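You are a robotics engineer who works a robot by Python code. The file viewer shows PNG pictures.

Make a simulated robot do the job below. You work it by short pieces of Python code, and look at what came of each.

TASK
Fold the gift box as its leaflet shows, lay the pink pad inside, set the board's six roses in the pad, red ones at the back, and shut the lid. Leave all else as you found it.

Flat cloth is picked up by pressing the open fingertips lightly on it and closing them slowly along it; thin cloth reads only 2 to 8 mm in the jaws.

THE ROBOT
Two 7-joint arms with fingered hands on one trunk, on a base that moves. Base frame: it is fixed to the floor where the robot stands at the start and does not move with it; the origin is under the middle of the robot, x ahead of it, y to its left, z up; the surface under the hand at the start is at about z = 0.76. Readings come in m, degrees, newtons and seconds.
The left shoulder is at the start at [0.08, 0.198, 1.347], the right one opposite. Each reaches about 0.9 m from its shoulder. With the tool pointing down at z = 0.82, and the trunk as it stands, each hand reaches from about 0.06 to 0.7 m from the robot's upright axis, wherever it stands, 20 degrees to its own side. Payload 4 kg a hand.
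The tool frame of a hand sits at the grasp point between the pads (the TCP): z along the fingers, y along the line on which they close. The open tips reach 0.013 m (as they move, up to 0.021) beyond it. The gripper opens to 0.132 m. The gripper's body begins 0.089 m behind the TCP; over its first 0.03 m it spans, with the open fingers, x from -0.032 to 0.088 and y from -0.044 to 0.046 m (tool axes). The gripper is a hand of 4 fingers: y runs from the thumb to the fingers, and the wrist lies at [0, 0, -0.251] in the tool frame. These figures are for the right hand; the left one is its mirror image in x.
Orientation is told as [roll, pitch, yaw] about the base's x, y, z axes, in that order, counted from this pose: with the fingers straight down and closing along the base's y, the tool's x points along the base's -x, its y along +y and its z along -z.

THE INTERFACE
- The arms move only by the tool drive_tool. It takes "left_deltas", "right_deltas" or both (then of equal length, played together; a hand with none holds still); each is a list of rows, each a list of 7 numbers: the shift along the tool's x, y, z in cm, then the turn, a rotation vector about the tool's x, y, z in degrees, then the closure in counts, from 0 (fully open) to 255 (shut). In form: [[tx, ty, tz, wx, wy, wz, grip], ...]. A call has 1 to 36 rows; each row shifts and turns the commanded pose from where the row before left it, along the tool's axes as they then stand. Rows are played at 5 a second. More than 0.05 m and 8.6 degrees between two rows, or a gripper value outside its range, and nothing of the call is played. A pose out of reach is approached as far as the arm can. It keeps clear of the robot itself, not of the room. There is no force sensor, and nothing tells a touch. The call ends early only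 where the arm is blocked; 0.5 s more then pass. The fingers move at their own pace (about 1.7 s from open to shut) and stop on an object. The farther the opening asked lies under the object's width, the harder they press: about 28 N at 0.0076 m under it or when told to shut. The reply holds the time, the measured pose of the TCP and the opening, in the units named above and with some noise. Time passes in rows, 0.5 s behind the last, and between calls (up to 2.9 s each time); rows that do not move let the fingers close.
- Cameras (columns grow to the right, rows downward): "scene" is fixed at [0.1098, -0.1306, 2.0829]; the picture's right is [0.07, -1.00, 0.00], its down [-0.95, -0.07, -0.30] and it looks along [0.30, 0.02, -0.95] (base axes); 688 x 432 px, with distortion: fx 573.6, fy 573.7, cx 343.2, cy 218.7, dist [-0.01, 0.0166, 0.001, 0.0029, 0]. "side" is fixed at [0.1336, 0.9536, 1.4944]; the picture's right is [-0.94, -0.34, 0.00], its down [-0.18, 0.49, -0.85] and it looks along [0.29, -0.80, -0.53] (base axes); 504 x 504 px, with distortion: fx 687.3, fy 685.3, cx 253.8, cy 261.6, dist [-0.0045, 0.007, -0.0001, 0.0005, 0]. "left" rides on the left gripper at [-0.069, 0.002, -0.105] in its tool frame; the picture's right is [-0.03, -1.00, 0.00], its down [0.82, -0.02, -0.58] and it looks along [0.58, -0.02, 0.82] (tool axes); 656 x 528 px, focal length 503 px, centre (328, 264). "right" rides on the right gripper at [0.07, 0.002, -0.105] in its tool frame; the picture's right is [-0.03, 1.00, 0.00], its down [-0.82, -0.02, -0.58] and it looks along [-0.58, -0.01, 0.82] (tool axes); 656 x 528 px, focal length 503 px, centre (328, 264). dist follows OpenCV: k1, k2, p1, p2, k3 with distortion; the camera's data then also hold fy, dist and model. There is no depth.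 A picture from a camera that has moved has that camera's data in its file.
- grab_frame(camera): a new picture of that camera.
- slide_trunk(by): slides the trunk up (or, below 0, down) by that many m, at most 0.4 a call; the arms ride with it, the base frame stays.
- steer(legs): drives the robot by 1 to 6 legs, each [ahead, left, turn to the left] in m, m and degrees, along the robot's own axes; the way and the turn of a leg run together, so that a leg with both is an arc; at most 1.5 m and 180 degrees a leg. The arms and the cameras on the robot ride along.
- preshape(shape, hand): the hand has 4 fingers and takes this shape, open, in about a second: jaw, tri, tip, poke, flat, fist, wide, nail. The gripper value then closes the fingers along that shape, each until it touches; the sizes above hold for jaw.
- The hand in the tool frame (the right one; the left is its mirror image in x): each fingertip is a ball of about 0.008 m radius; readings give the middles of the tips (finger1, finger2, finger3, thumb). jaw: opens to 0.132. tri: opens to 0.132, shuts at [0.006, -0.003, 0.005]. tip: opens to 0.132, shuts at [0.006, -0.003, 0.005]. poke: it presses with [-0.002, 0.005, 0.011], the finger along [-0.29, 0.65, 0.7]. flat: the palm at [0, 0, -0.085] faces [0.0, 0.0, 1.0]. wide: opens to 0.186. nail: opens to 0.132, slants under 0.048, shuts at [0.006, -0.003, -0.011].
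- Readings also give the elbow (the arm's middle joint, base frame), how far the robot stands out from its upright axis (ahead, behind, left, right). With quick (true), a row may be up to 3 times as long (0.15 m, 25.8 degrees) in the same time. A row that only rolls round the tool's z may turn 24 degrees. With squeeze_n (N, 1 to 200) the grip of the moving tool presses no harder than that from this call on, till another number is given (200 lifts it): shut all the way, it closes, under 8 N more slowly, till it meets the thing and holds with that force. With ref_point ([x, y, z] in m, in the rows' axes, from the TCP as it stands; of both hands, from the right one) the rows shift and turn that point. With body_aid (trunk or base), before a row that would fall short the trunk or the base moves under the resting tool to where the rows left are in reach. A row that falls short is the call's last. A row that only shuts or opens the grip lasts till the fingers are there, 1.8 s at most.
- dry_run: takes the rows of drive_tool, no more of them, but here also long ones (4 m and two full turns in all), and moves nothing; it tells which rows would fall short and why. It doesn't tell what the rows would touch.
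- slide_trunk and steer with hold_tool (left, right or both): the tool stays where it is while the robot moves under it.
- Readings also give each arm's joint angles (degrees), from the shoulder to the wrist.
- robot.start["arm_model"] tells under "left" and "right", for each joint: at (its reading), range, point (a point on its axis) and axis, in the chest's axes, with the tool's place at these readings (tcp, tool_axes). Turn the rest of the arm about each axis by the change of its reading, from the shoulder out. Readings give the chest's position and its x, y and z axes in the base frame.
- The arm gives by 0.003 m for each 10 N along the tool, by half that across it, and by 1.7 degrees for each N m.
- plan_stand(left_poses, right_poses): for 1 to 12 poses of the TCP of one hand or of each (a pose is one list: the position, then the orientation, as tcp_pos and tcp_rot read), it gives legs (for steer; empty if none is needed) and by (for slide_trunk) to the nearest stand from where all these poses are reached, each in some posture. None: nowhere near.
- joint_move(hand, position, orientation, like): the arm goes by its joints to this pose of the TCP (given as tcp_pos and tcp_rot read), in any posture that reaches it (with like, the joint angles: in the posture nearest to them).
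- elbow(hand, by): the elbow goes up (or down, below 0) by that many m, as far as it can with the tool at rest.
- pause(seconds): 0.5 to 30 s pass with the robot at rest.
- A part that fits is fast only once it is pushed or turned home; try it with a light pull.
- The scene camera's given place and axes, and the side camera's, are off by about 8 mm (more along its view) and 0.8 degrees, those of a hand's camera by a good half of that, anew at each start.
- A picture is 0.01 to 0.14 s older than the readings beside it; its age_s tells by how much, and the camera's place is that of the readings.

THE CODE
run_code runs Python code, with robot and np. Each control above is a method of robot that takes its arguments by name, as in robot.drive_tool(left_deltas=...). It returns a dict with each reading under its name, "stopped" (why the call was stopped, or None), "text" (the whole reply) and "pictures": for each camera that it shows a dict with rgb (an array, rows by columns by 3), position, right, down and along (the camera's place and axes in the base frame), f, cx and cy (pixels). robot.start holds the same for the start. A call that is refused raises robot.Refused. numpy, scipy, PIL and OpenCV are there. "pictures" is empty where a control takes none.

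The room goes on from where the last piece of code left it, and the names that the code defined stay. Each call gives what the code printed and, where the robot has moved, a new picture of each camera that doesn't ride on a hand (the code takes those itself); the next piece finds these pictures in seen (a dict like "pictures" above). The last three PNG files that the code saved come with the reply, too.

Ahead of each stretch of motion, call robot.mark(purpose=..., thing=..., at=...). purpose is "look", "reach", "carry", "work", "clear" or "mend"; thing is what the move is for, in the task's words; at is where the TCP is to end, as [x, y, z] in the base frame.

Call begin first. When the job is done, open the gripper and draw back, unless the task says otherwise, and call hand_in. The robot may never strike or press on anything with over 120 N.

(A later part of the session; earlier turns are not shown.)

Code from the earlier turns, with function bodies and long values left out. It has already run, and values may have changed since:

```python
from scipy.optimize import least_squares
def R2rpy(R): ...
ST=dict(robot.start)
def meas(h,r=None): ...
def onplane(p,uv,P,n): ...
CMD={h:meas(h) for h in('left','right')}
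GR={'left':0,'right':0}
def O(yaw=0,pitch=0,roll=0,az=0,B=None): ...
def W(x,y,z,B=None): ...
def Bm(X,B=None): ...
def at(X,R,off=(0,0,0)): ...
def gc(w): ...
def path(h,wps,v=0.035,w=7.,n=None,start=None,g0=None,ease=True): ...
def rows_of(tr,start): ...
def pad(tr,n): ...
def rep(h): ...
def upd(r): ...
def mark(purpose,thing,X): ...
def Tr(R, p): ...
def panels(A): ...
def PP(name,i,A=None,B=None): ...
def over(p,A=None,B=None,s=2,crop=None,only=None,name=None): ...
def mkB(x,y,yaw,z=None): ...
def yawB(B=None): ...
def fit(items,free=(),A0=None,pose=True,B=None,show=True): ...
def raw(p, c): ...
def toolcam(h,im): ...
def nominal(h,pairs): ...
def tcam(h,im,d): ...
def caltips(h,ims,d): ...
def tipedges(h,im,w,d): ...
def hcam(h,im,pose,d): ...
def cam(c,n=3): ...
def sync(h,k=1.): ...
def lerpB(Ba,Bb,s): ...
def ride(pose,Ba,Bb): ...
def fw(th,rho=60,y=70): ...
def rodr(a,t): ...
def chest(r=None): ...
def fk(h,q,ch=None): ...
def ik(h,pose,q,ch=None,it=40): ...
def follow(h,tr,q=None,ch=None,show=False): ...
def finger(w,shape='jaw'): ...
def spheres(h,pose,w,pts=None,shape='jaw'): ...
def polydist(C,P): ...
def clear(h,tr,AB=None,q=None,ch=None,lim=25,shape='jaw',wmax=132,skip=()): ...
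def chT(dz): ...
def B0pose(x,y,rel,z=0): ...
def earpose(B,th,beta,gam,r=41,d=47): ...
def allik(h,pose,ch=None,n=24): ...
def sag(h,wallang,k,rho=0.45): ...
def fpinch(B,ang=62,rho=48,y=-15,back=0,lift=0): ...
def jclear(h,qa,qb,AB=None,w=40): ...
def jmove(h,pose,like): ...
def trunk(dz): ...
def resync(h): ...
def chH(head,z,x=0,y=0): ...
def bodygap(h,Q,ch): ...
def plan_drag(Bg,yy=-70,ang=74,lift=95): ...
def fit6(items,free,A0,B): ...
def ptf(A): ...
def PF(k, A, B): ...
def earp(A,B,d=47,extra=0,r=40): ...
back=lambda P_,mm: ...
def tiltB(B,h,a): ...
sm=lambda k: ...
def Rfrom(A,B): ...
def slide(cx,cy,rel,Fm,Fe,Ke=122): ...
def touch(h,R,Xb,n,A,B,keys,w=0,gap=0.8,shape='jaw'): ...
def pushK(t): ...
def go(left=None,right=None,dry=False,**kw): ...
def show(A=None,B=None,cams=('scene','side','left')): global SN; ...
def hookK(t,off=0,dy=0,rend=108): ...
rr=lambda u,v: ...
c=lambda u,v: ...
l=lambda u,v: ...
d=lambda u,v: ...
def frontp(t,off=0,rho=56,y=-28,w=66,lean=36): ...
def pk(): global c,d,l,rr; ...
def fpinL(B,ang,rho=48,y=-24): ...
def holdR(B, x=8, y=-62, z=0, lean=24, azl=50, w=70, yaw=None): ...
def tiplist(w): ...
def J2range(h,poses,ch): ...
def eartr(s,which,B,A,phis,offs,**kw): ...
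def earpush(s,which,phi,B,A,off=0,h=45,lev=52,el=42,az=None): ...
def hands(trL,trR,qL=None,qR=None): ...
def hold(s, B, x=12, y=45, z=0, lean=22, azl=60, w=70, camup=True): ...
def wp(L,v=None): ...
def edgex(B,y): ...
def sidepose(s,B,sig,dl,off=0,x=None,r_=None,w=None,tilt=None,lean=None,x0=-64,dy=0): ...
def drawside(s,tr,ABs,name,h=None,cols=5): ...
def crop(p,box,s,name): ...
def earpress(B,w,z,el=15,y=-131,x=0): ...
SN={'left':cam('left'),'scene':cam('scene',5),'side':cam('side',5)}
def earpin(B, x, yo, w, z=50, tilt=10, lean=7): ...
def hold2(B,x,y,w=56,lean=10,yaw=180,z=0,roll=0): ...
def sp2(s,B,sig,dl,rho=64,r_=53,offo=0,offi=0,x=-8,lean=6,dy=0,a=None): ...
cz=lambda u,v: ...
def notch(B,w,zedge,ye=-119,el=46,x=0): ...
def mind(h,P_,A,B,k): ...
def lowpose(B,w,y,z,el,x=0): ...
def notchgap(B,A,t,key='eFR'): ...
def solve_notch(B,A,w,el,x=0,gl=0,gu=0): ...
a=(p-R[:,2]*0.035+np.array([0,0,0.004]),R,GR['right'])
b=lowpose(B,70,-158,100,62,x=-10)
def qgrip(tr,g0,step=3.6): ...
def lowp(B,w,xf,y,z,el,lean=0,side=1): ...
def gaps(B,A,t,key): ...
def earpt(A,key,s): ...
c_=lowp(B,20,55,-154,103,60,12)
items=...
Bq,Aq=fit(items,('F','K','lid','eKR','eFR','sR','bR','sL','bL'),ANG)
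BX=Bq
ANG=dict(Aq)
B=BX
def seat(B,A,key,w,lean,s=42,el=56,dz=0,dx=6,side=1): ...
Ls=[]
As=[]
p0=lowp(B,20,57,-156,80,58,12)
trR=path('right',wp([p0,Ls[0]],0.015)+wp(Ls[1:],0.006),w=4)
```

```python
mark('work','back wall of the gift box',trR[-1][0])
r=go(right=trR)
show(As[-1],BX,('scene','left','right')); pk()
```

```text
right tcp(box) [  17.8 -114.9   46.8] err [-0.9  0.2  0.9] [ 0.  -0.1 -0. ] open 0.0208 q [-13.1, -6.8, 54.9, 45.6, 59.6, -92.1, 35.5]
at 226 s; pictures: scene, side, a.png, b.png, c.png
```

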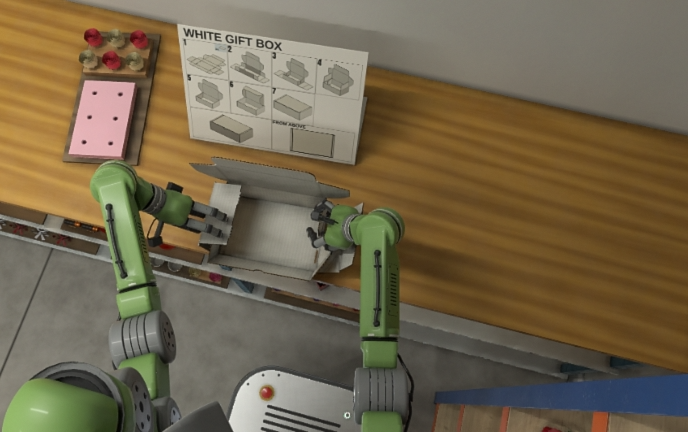

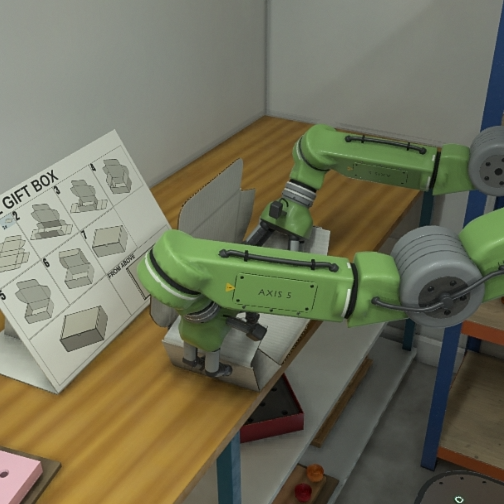

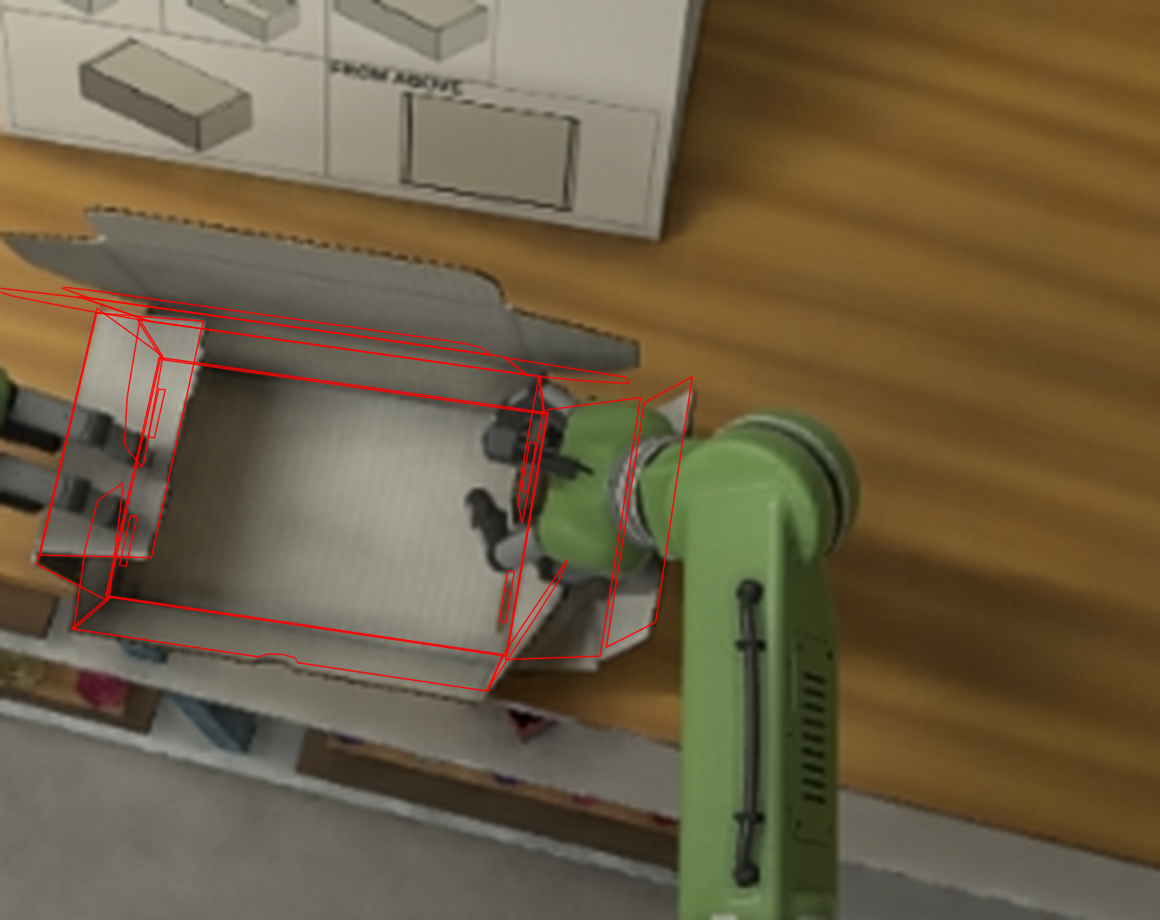

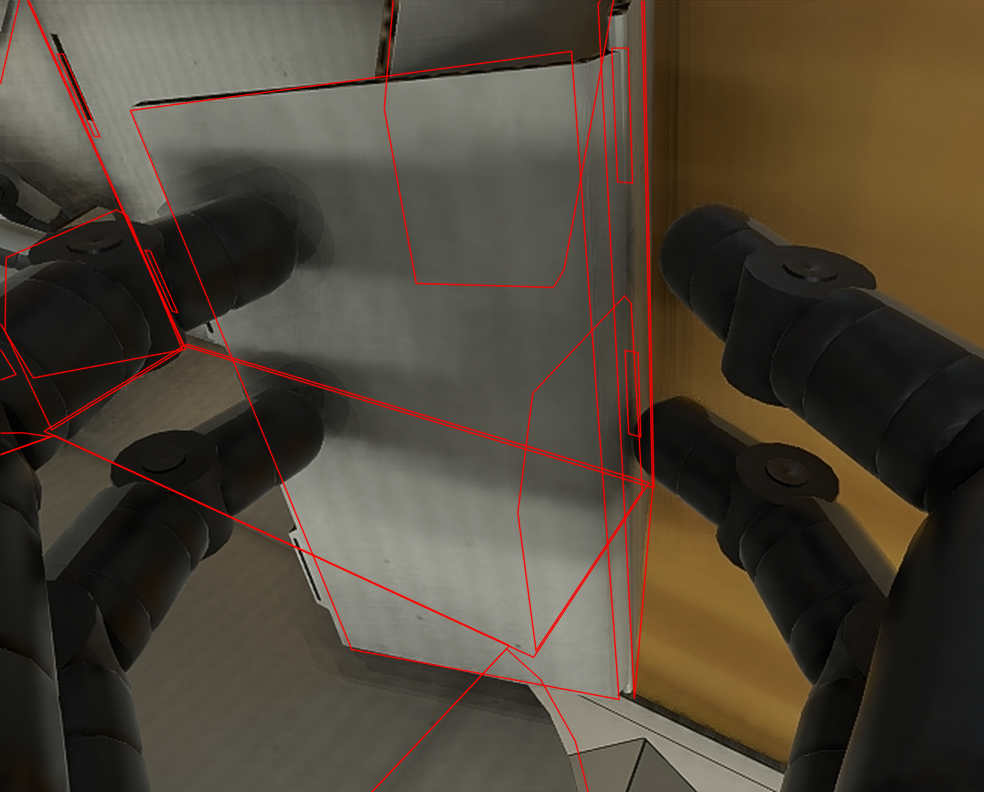

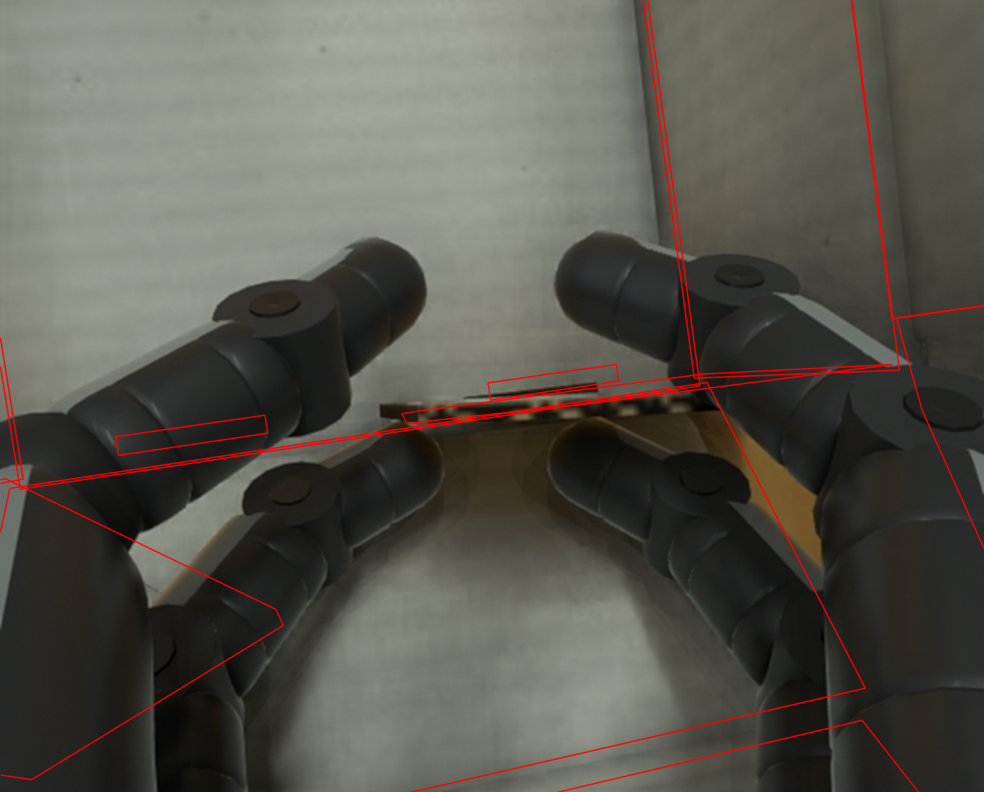

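```python
items=[(*rr(636,10),'floor',(1,2)),(*rr(657,220),'floor',(1,2)),(*rr(597,383),'slotR1',2),
(*rr(381,411),'eKR',3),(*rr(690,399),'eKR',(4,5)),(*rr(878,20),'lid',(0,1)),(*rr(912,310),'lid',(0,1)),
(*c(598,670),'sR',3),(*c(660,636),'bR',3),(*c(482,700),'F',8),(*c(68,630),'F',2),
(*c(103,238),'lid',2),(*c(508,307),'lid',3),
(*l(133,104),'bL',3),(*l(345,646),'bL',2),(*l(580,58),'bL',0),(*l(72,78),'slotR-1',None),(*l(528,686),'lid',1)]
Bq,Aq=fit(items,('F','K','lid','eKR','sR','bR','sL','bL'),As[-1])
show(Aq,Bq,('scene','side','right')); pk()
print(ST['right_fingertips'] if 'right_fingertips' in ST else [k for k in ST if 'right' in k])
```

```text
pose [0.4724 0.0817 0.7624] -4.8 in B0 [-27.4 397.7   0. ] {'F': np.float64(60.9), 'K': np.float64(84.9), 'lid': np.float64(12.2), 'eKR': np.float64(91.5), 'sR': np.float64(36.2), 'bR': np.float64(10.0), 'sL': np.float64(71.6), 'bL': np.float64(48.3)} res [ 0.9  0.5  1.4 22.1  7.6  0.   1.9  0.2  0.9  1.1  1.2  3.2  0.7  0.6
  1.4  0.7  3.1 19.1]
[[0.0185, 0.0176, 0.0049], [-0.0184, 0.0187, 0.0049], [-0.0185, -0.0179, 0.0048], [0.0182, -0.0181, 0.0045]]
at 226 s; pictures: a.png, b.png, c.png
```

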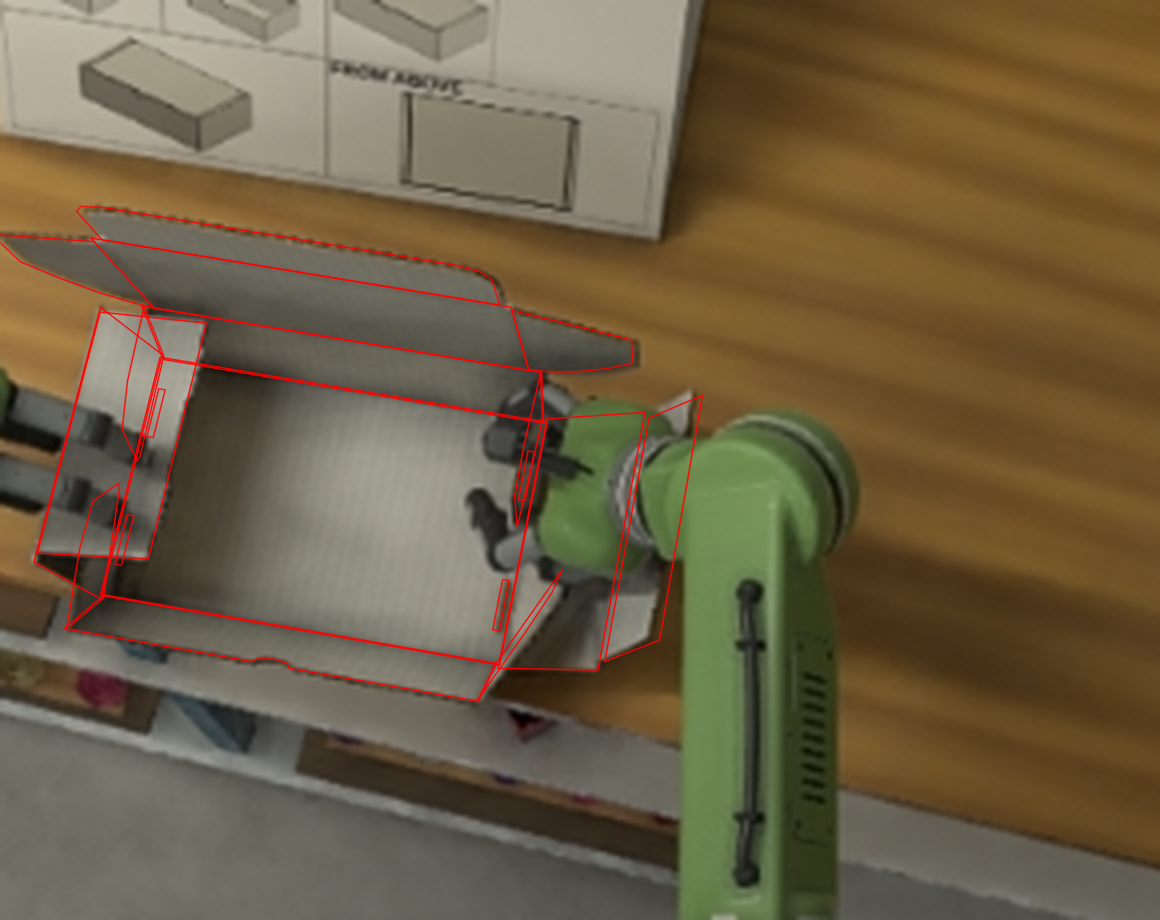

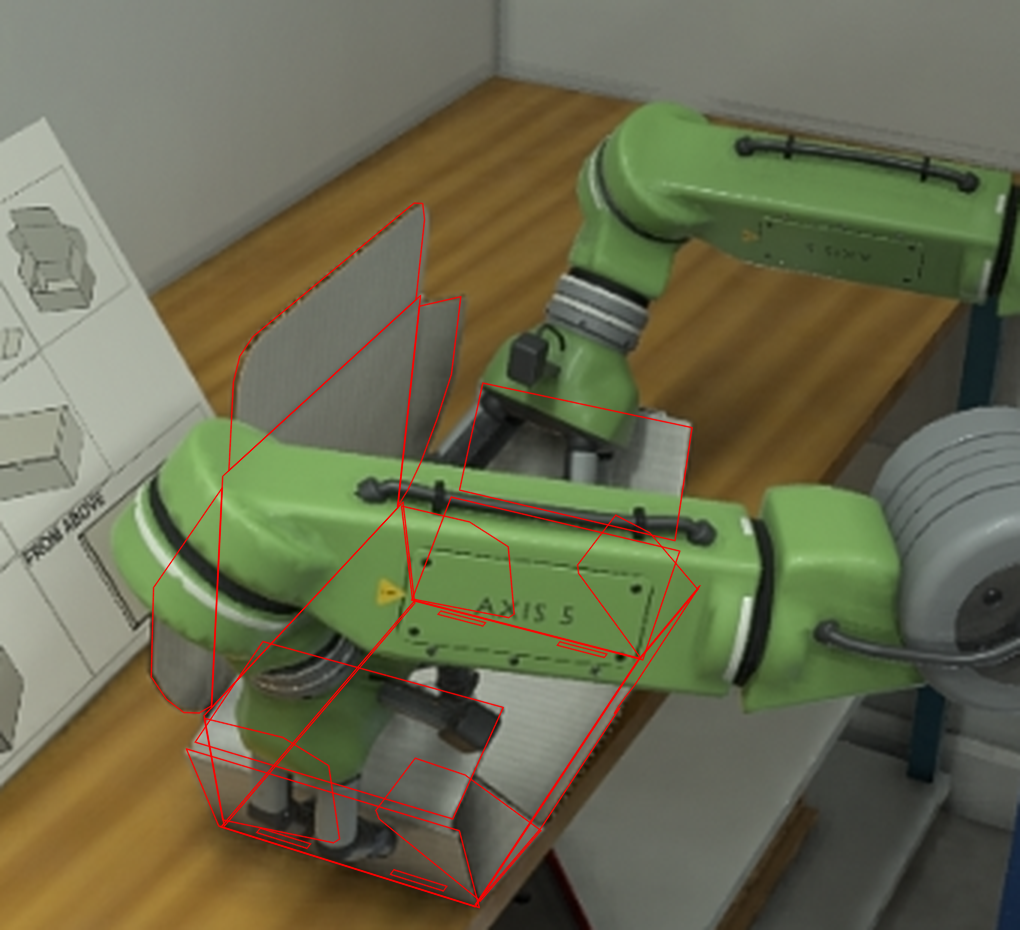

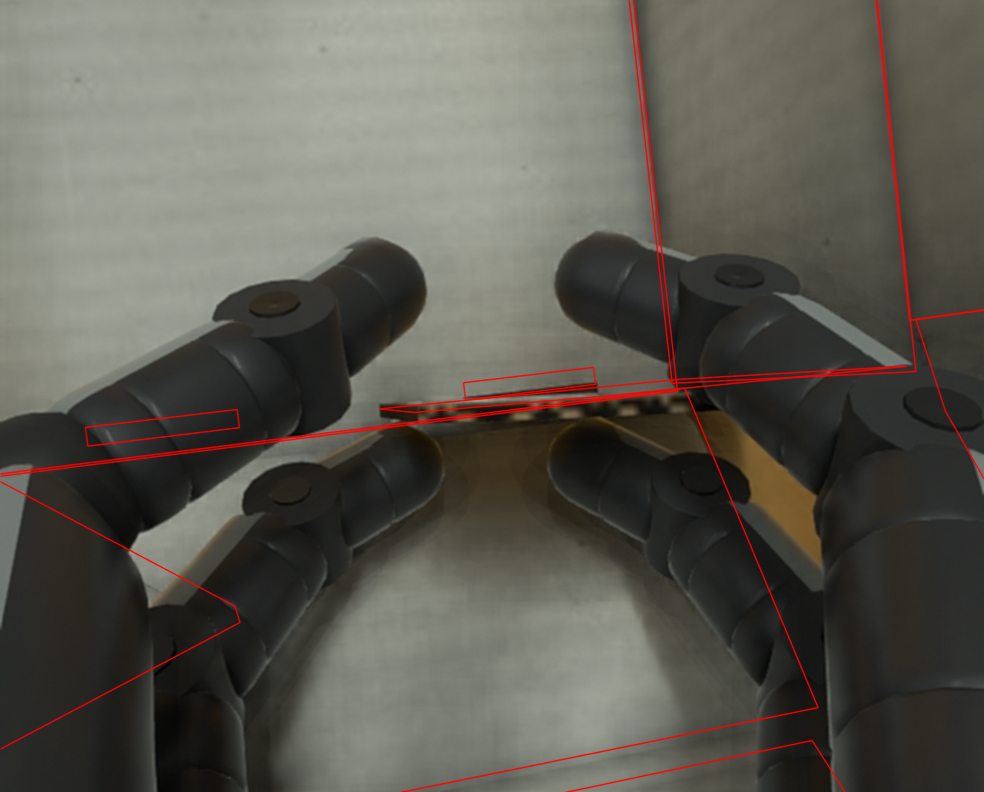

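```python
t=meas('right')+(gc(23),)
print(gaps(Bq,Aq,t,'eKR').round(1), gaps(Bq,Aq,t,'eFR').round(1))
R=t[1]; lo=18 if R[2,0]<0 else -18; sb=np.sign((Bq[1].T@R)[0,1]); F=finger(23); print(F)
for nm,x in(('low',lo),('up',-lo)):
    print(nm,[Bm(t[0]+R@np.array([x,sb*y,z])/1000,Bq).tolist() for y,z in F[1:]])
print(panels(Aq)['eKR'].round(1))
crop(SN['right'],(230,130,656,430),2.4,'d.png')
print(ST['text'][:1500])
```

```text
[ 4.  -5.4  1.4  2.7] [54.3 69.9  0.  22.9]
[[ 33.         -90.        ]
 [ 44.03611115 -45.34348591]
 [ 19.5        -19.        ]
 [ 19.5          5.        ]]
low [[58.2, -159.7, 81.1], [39.3, -142.9, 55.5], [44.0, -129.7, 36.1]]
up [[57.5, -129.9, 101.3], [38.6, -113.1, 75.7], [43.2, -99.9, 56.2]]
[[  76.3 -117.7    2.7]
 [   9.1 -116.     8.7]
 [   5.4 -115.9   12.5]
 [   9.8 -115.9   60.8]
 [  35.8 -116.5   71.6]
 [  82.4 -117.7   70.4]]
time: 226.2
left_tcp_pos: [0.4545, 0.2093, 0.8482]
left_tcp_rot: [32.1, 5.7, 169.2]
left_opening: 0.0558
left_shape: jaw
left_fingertips: [[-0.0181, 0.0363, 0.0049], [0.0187, 0.0354, 0.0049], [0.0183, -0.0373, 0.0054], [-0.0179, -0.036, 0.0053]]
left_joint angles: [30.0, -10.9, 64.9, 45.4, 87.3, -141.8, -59.5]
left_elbow: [0.1707, 0.2369, 1.0441]
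right_tcp_pos: [0.4862, -0.0356, 0.8092]
right_tcp_rot: [12.1, 34.0, -93.3]
right_opening: 0.0208
right_shape: jaw
right_fingertips: [[0.0185, 0.0176, 0.0049], [-0.0184, 0.0187, 0.0049], [-0.0185, -0.0179, 0.0048], [0.0182, -0.0181, 0.0045]]
right_joint angles: [-13.1, -6.8, 54.9, 45.6, 59.6, -92.1, 35.5]
right_elbow: [0.1163, -0.1948, 1.0308]
right joints allow a turn about the tool's z of: [150.0, -210.0]
trunk travel left (down, up): [-0.695, 0.145]
robot x, y, heading: [-0.0592, 0.0071, -9.1]
stands out: [0.598, 0.275, 0.476, 0.278]
chest position: [-0.0566, 0.0114, 1.2806]
chest axes: [[0.9868, -0.1618, -0.0017], [0.1618, 0.9868, -0.0008], [0.0018, 0.0005, 1.0]]
at 226 s; pictures: d.png
```

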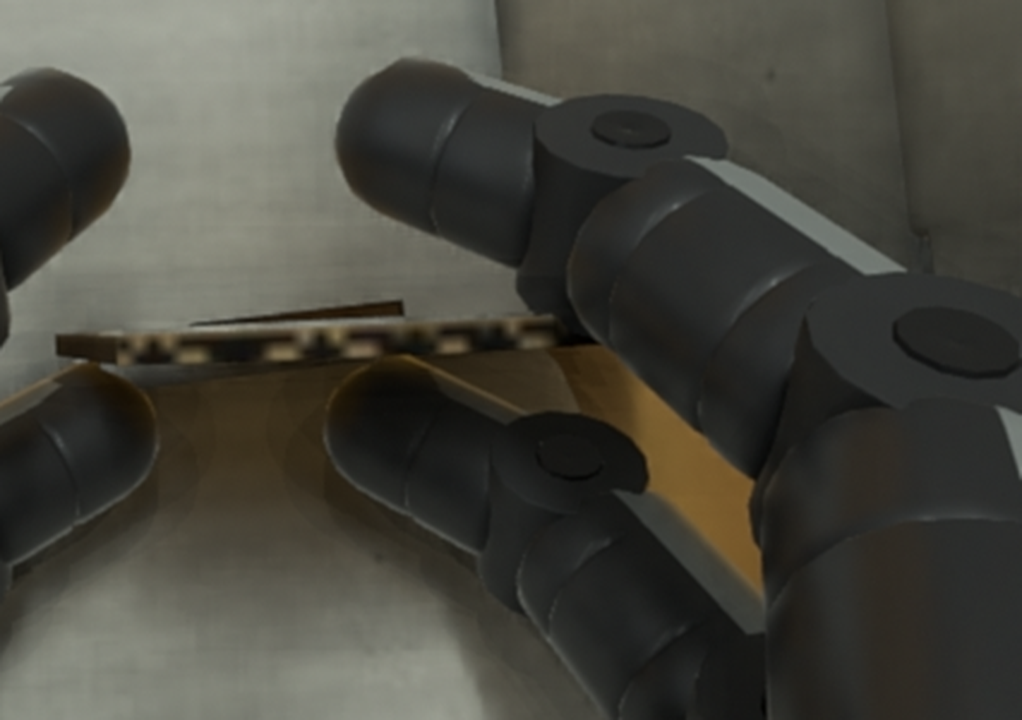

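```python
BX=Bq; ANG=dict(Aq); B=BX
p,R=CMD['right']
tr=[(p+B[1]@np.array([-7.5*s,0.5*s,-5.5*s**0.8])/1000,R,GR['right']) for s in (0.3,0.65,1)]
mark('work','back wall of the gift box',tr[-1][0])
r=go(right=tr)
show(dict(ANG,K=90.5),BX,('scene','side','right')); pk()
```

```text
right tcp(box) [  16.9 -114.4   43.5] err [0.  1.  3.1] [ 0.  -0.1  0.2] open 0.0213 q [-13.3, -8.6, 55.3, 46.8, 59.2, -91.6, 35.3]
at 227 s; pictures: scene, side, a.png, b.png, c.png
```

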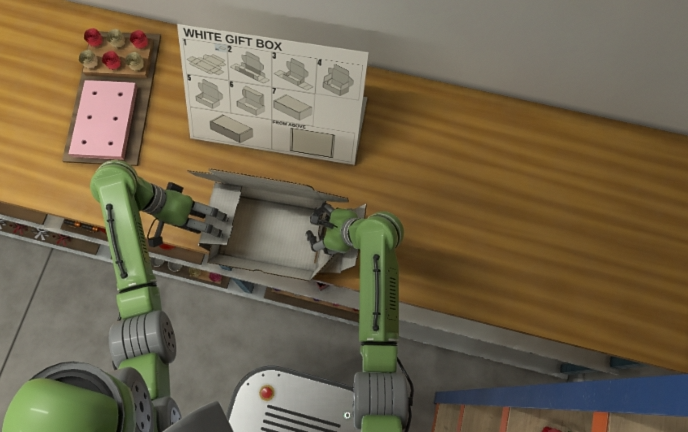

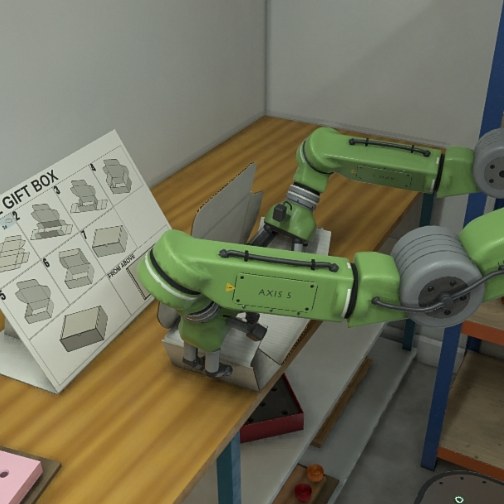

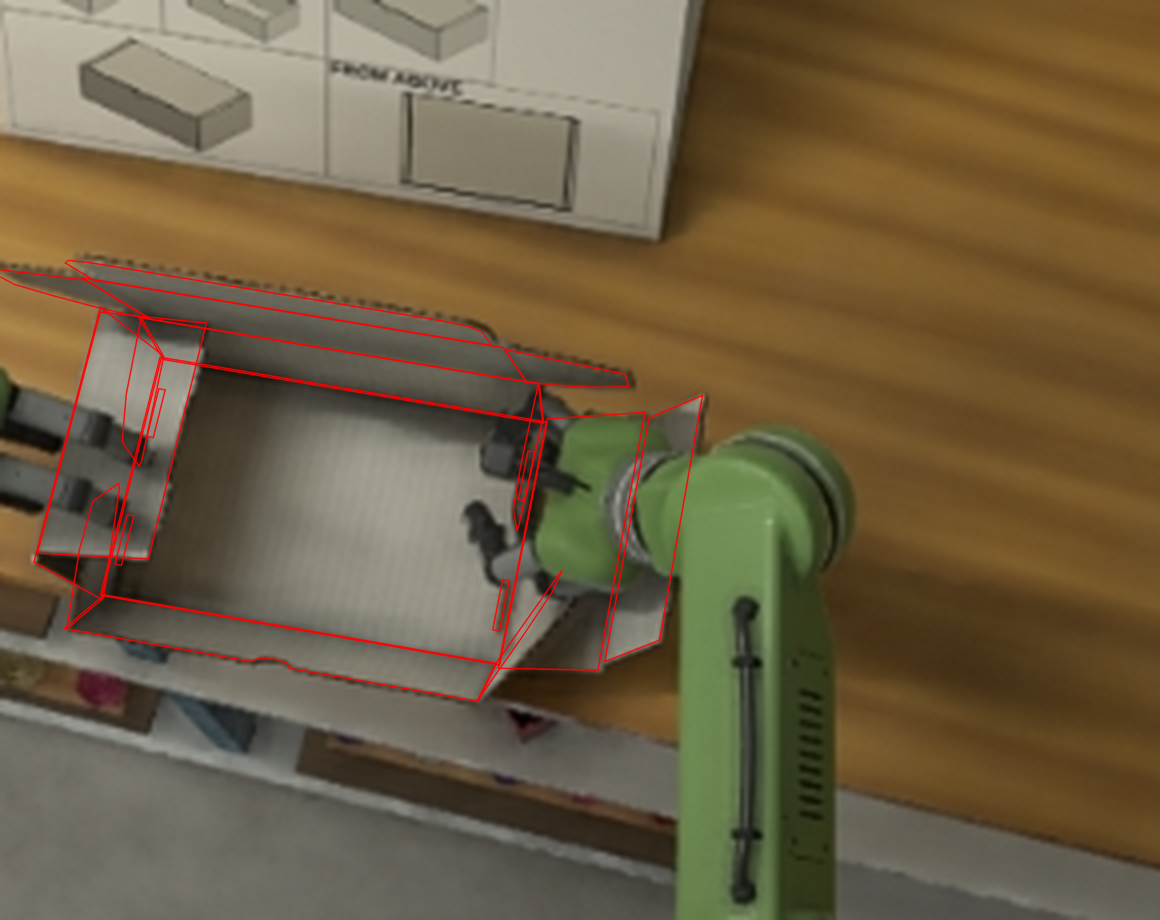

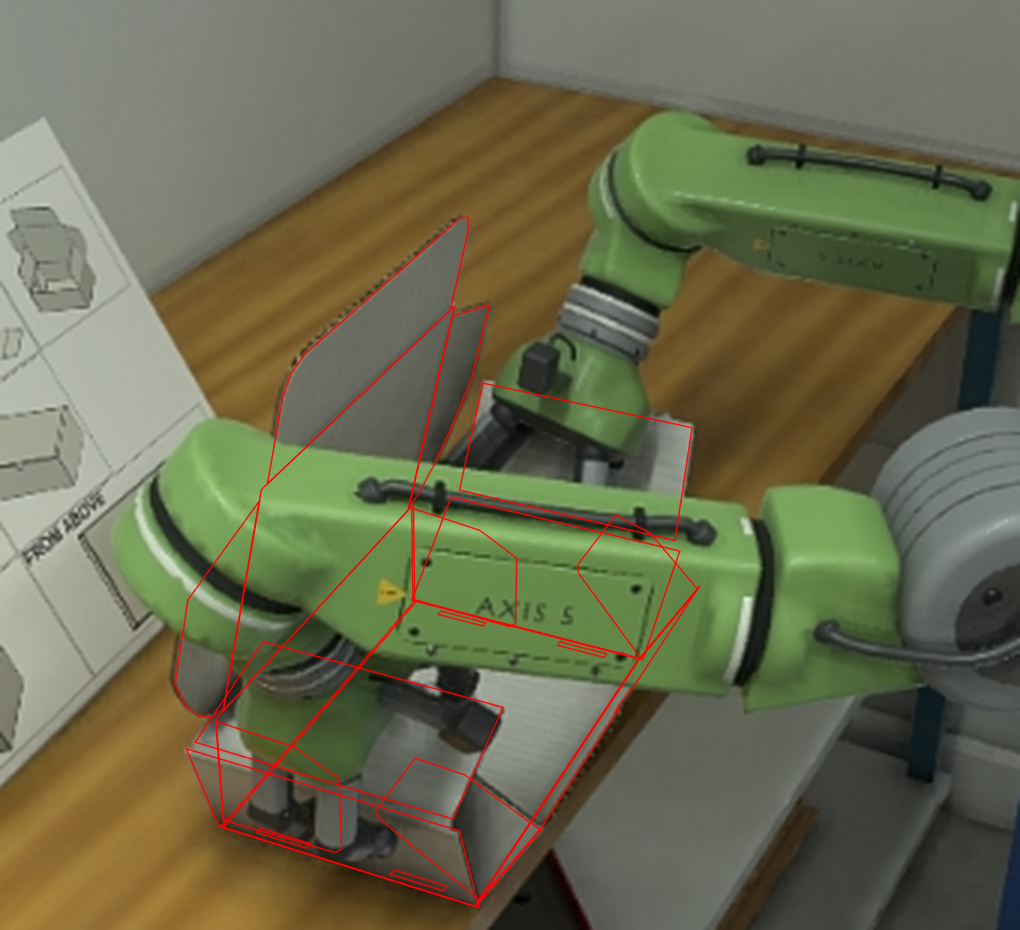

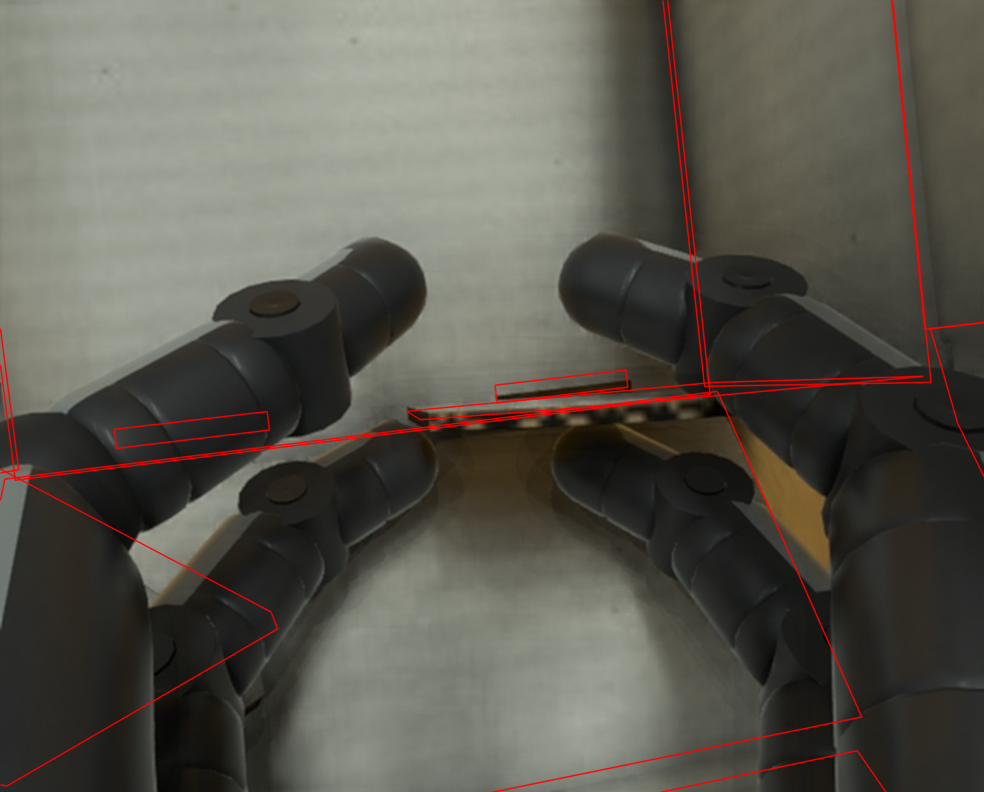

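```python
ANG['K']=90; t=meas('right')+(gc(23),); print(gaps(B,ANG,t,'eKR').round(1), gaps(B,ANG,CMD['right']+(gc(23),),'eKR').round(1))
def lowq(B,w,xf,y,z,el,lean=0,side=1,az=0):
    R=O(yaw=-90,roll=90-el,pitch=-lean,az=az,B=B); lo=18 if R[2,0]<0 else -18
    sy=np.sign((B[1].T@R)[0,1])*side
    return at(W(xf,y,z,B),R,(lo,sy*(w/2+8),5))+(gc(w),)
p,R=CMD['right']
a=(p+B[1]@np.array([2,-5,14])/1000,R,GR['right'])
b=lowq(B,22,28,-158,76,58,8)
c_=lowq(B,60,-74,-160,92,58,2,-1,az=-8)
trR=qgrip(path('right',wp([a],0.01)+wp([b,c_],0.022),w=4),GR['right'])
A=dict(ANG,K=86,eKR=86,eFR=58)
Q=clear('right',trR,(A,B),lim=14); print(len(trR),[round(132*(1-t[2]/255)) for t in trR])
print(panels(A)['eFR'].round(0)); 
for x in(18,-18):
    for y in (38,-38): print(Bm(c_[0]+c_[1]@np.array([x,y,5])/1000))
```

```text
[ 2.7 -4.2  1.6  5.9] [ 3.8 -6.8  2.5  3.8]
right maxerr 0.1 at 1 margins [ 94.  45.  22.  44.  96.  51. 118.] end [  -9.  -21.   73.   51.   68. -113.   54.] maxstep 7.0
   {'eFR/fing': (-2, 0), 'eKR/tip': (-2, 0), 'eKR/fing': (-2, 0), 'bR/body': (3, 0), 'eFR/tip': (7, 6), 'sR/tip': (9, 0), 'dR/fing': (12, 2)}
8 [20, 20, 20, 20, 24, 36, 51, 60]
[[ -77. -118.    2.]
 [ -27. -154.   30.]
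 [ -26. -156.   35.]
 [ -50. -156.   77.]
 [ -74. -142.   78.]
 [-110. -118.   62.]]
[   5.3 -141.7  113.3]
[ -69.8 -129.8  111.1]
[   1.  -172.    94.2]
[ -74. -160.   92.]
at 227 s; pictures: none, as the robot has not moved
```

```python
mark('reach','front right ear of the gift box',c_[0])
r=go(right=trR)
show(A,BX,('scene','side','right')); pk()
```

```text
right tcp(box) [ -36.6 -153.9  106.8] err [-1.7 -0.4 -0.1] [-0.1 -0.1  0.1] open 0.0585 q [-9.7, -22.5, 74.2, 51.1, 67.3, -112.5, 54.5]
at 229 s; pictures: scene, side, a.png, b.png, c.png
```

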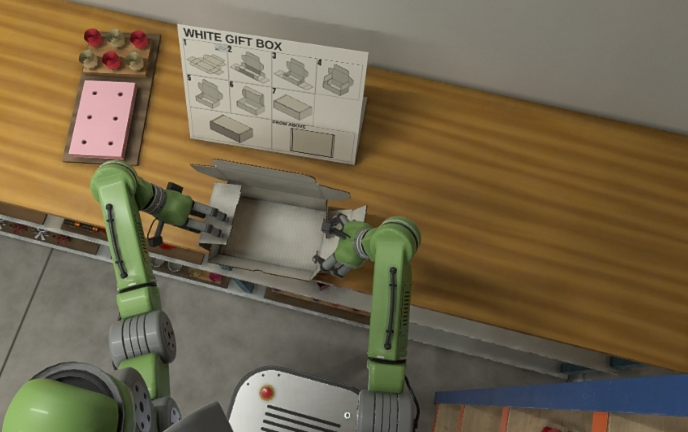

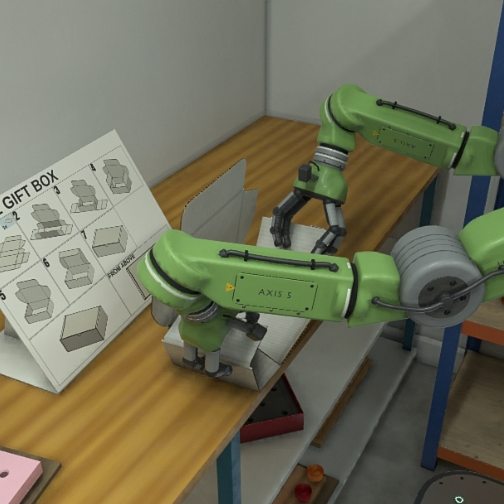

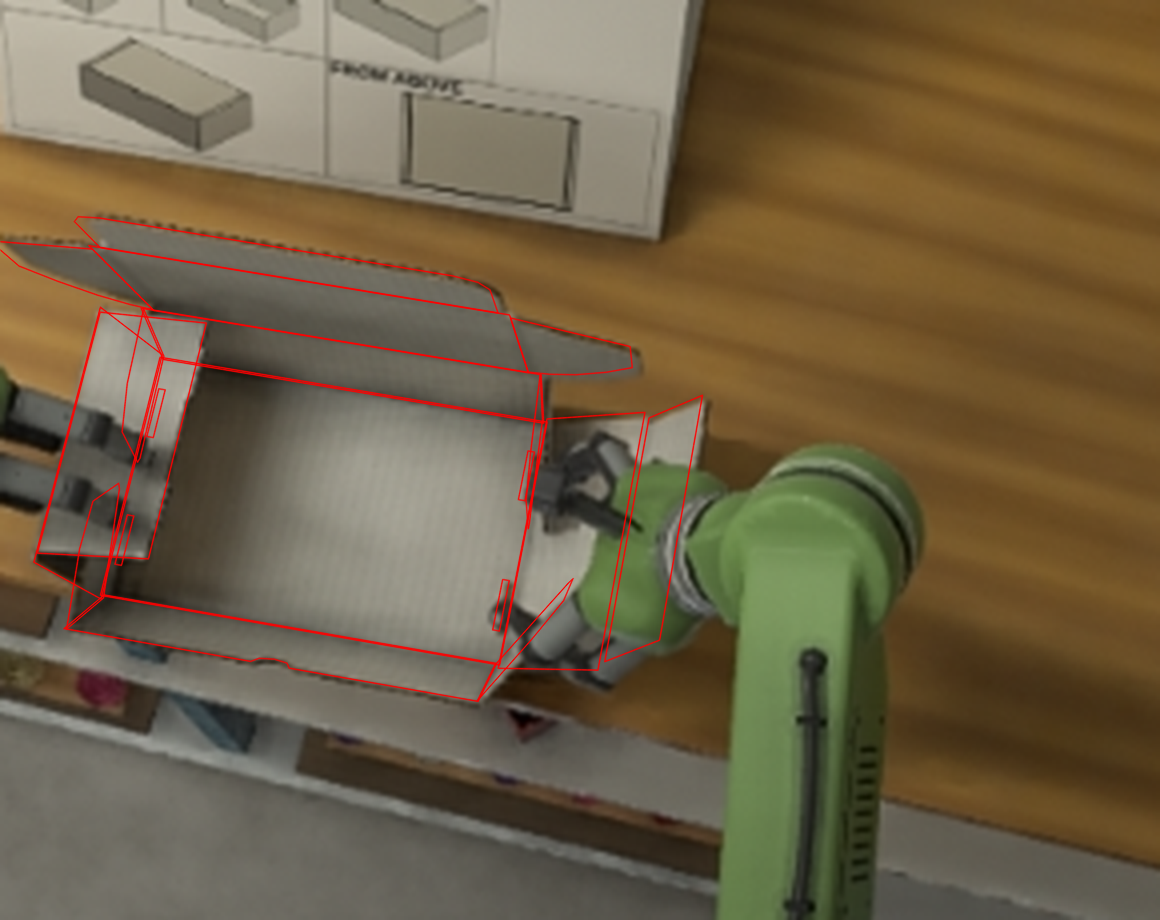

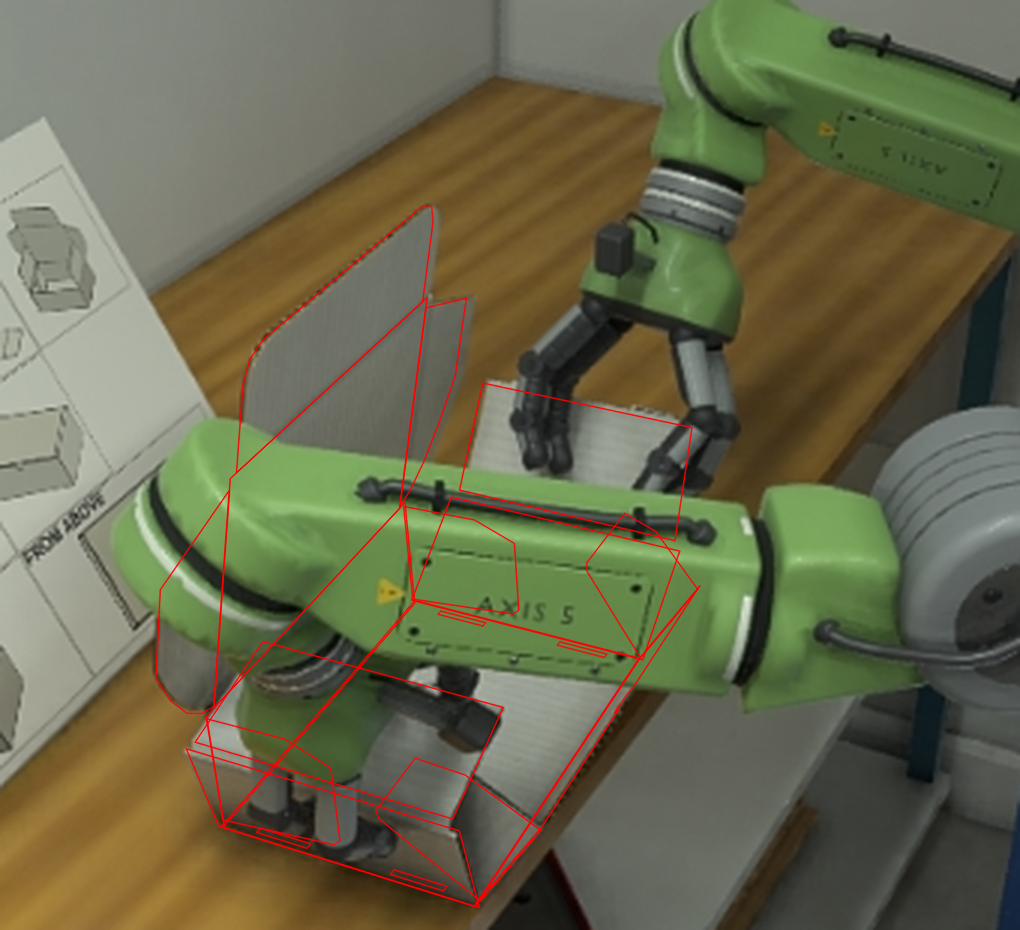

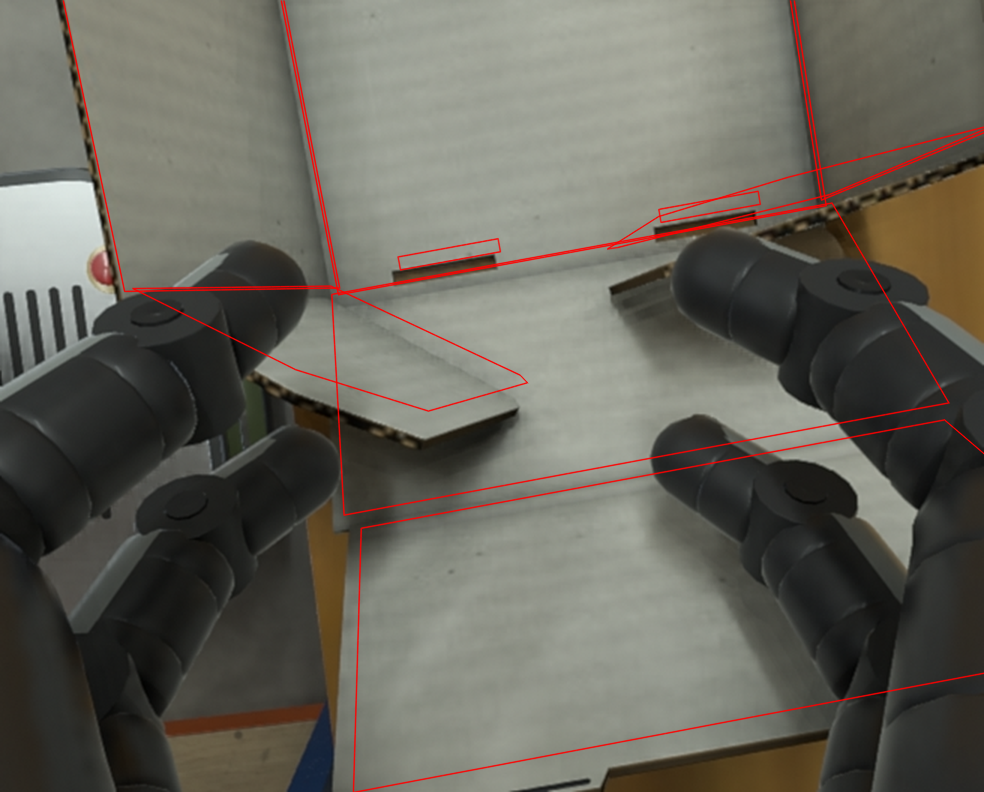

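```python
items=[(*rr(444,270),'slotR-1',None),(*rr(705,226),'slotR1',None),(*rr(278,10),'floor',(0,3)),(*rr(330,270),'floor',(0,3)),(*rr(789,10),'floor',(1,2)),(*rr(814,195),'floor',(1,2)),
(*rr(422,445),'eFR',3),(*rr(518,411),'eFR',2),(*rr(260,380),'eFR',4),(*rr(611,291),'eKR',2),(*rr(820,216),'eKR',(4,5)),(*rr(975,163),'eKR',(4,5)),
(*rr(61,5),'F',(7,8)),(*rr(108,240),'F',(7,8)),(*rr(333,531),'sR',3),(*rr(349,545),'bR',0),(*rr(820,737),'bR',(2,3)),(*rr(640,767),'bR',(2,3)),
(*c(103,243),'lid',2),(*c(511,315),'lid',3),(*c(68,630),'F',2),(*c(482,701),'F',8)]
Bq,Aq=fit(items,('F','K','eKR','eFR','sR','bR'),A)
show(Aq,Bq,('scene','left','right')); pk()
print(panels(Aq)['eFR'].round(0),panels(Aq)['eKR'].round(0))
```

```text
pose [0.4715 0.0766 0.7624] -5.7 in B0 [-27.5 392.6   0. ] {'F': np.float64(61.7), 'K': np.float64(85.3), 'eKR': np.float64(80.1), 'eFR': np.float64(55.9), 'sR': np.float64(36.6), 'bR': np.float64(9.2)} res [ 0.2  0.3  0.8  2.5  0.9  1.5  2.   0.7 22.5  1.1  0.1  0.8  0.   0.6
  0.1  0.5  0.3  0.3  0.9  2.5  1.4  0.9]
[[ -77. -118.    2.]
 [ -28. -156.   29.]
 [ -27. -158.   34.]
 [ -50. -158.   76.]
 [ -74. -144.   78.]
 [-109. -118.   62.]] [[  76. -118.    3.]
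 [  10. -129.    8.]
 [   6. -130.   12.]
 [  10. -130.   60.]
 [  36. -126.   71.]
 [  82. -118.   70.]]
at 229 s; pictures: a.png, b.png, c.png
```

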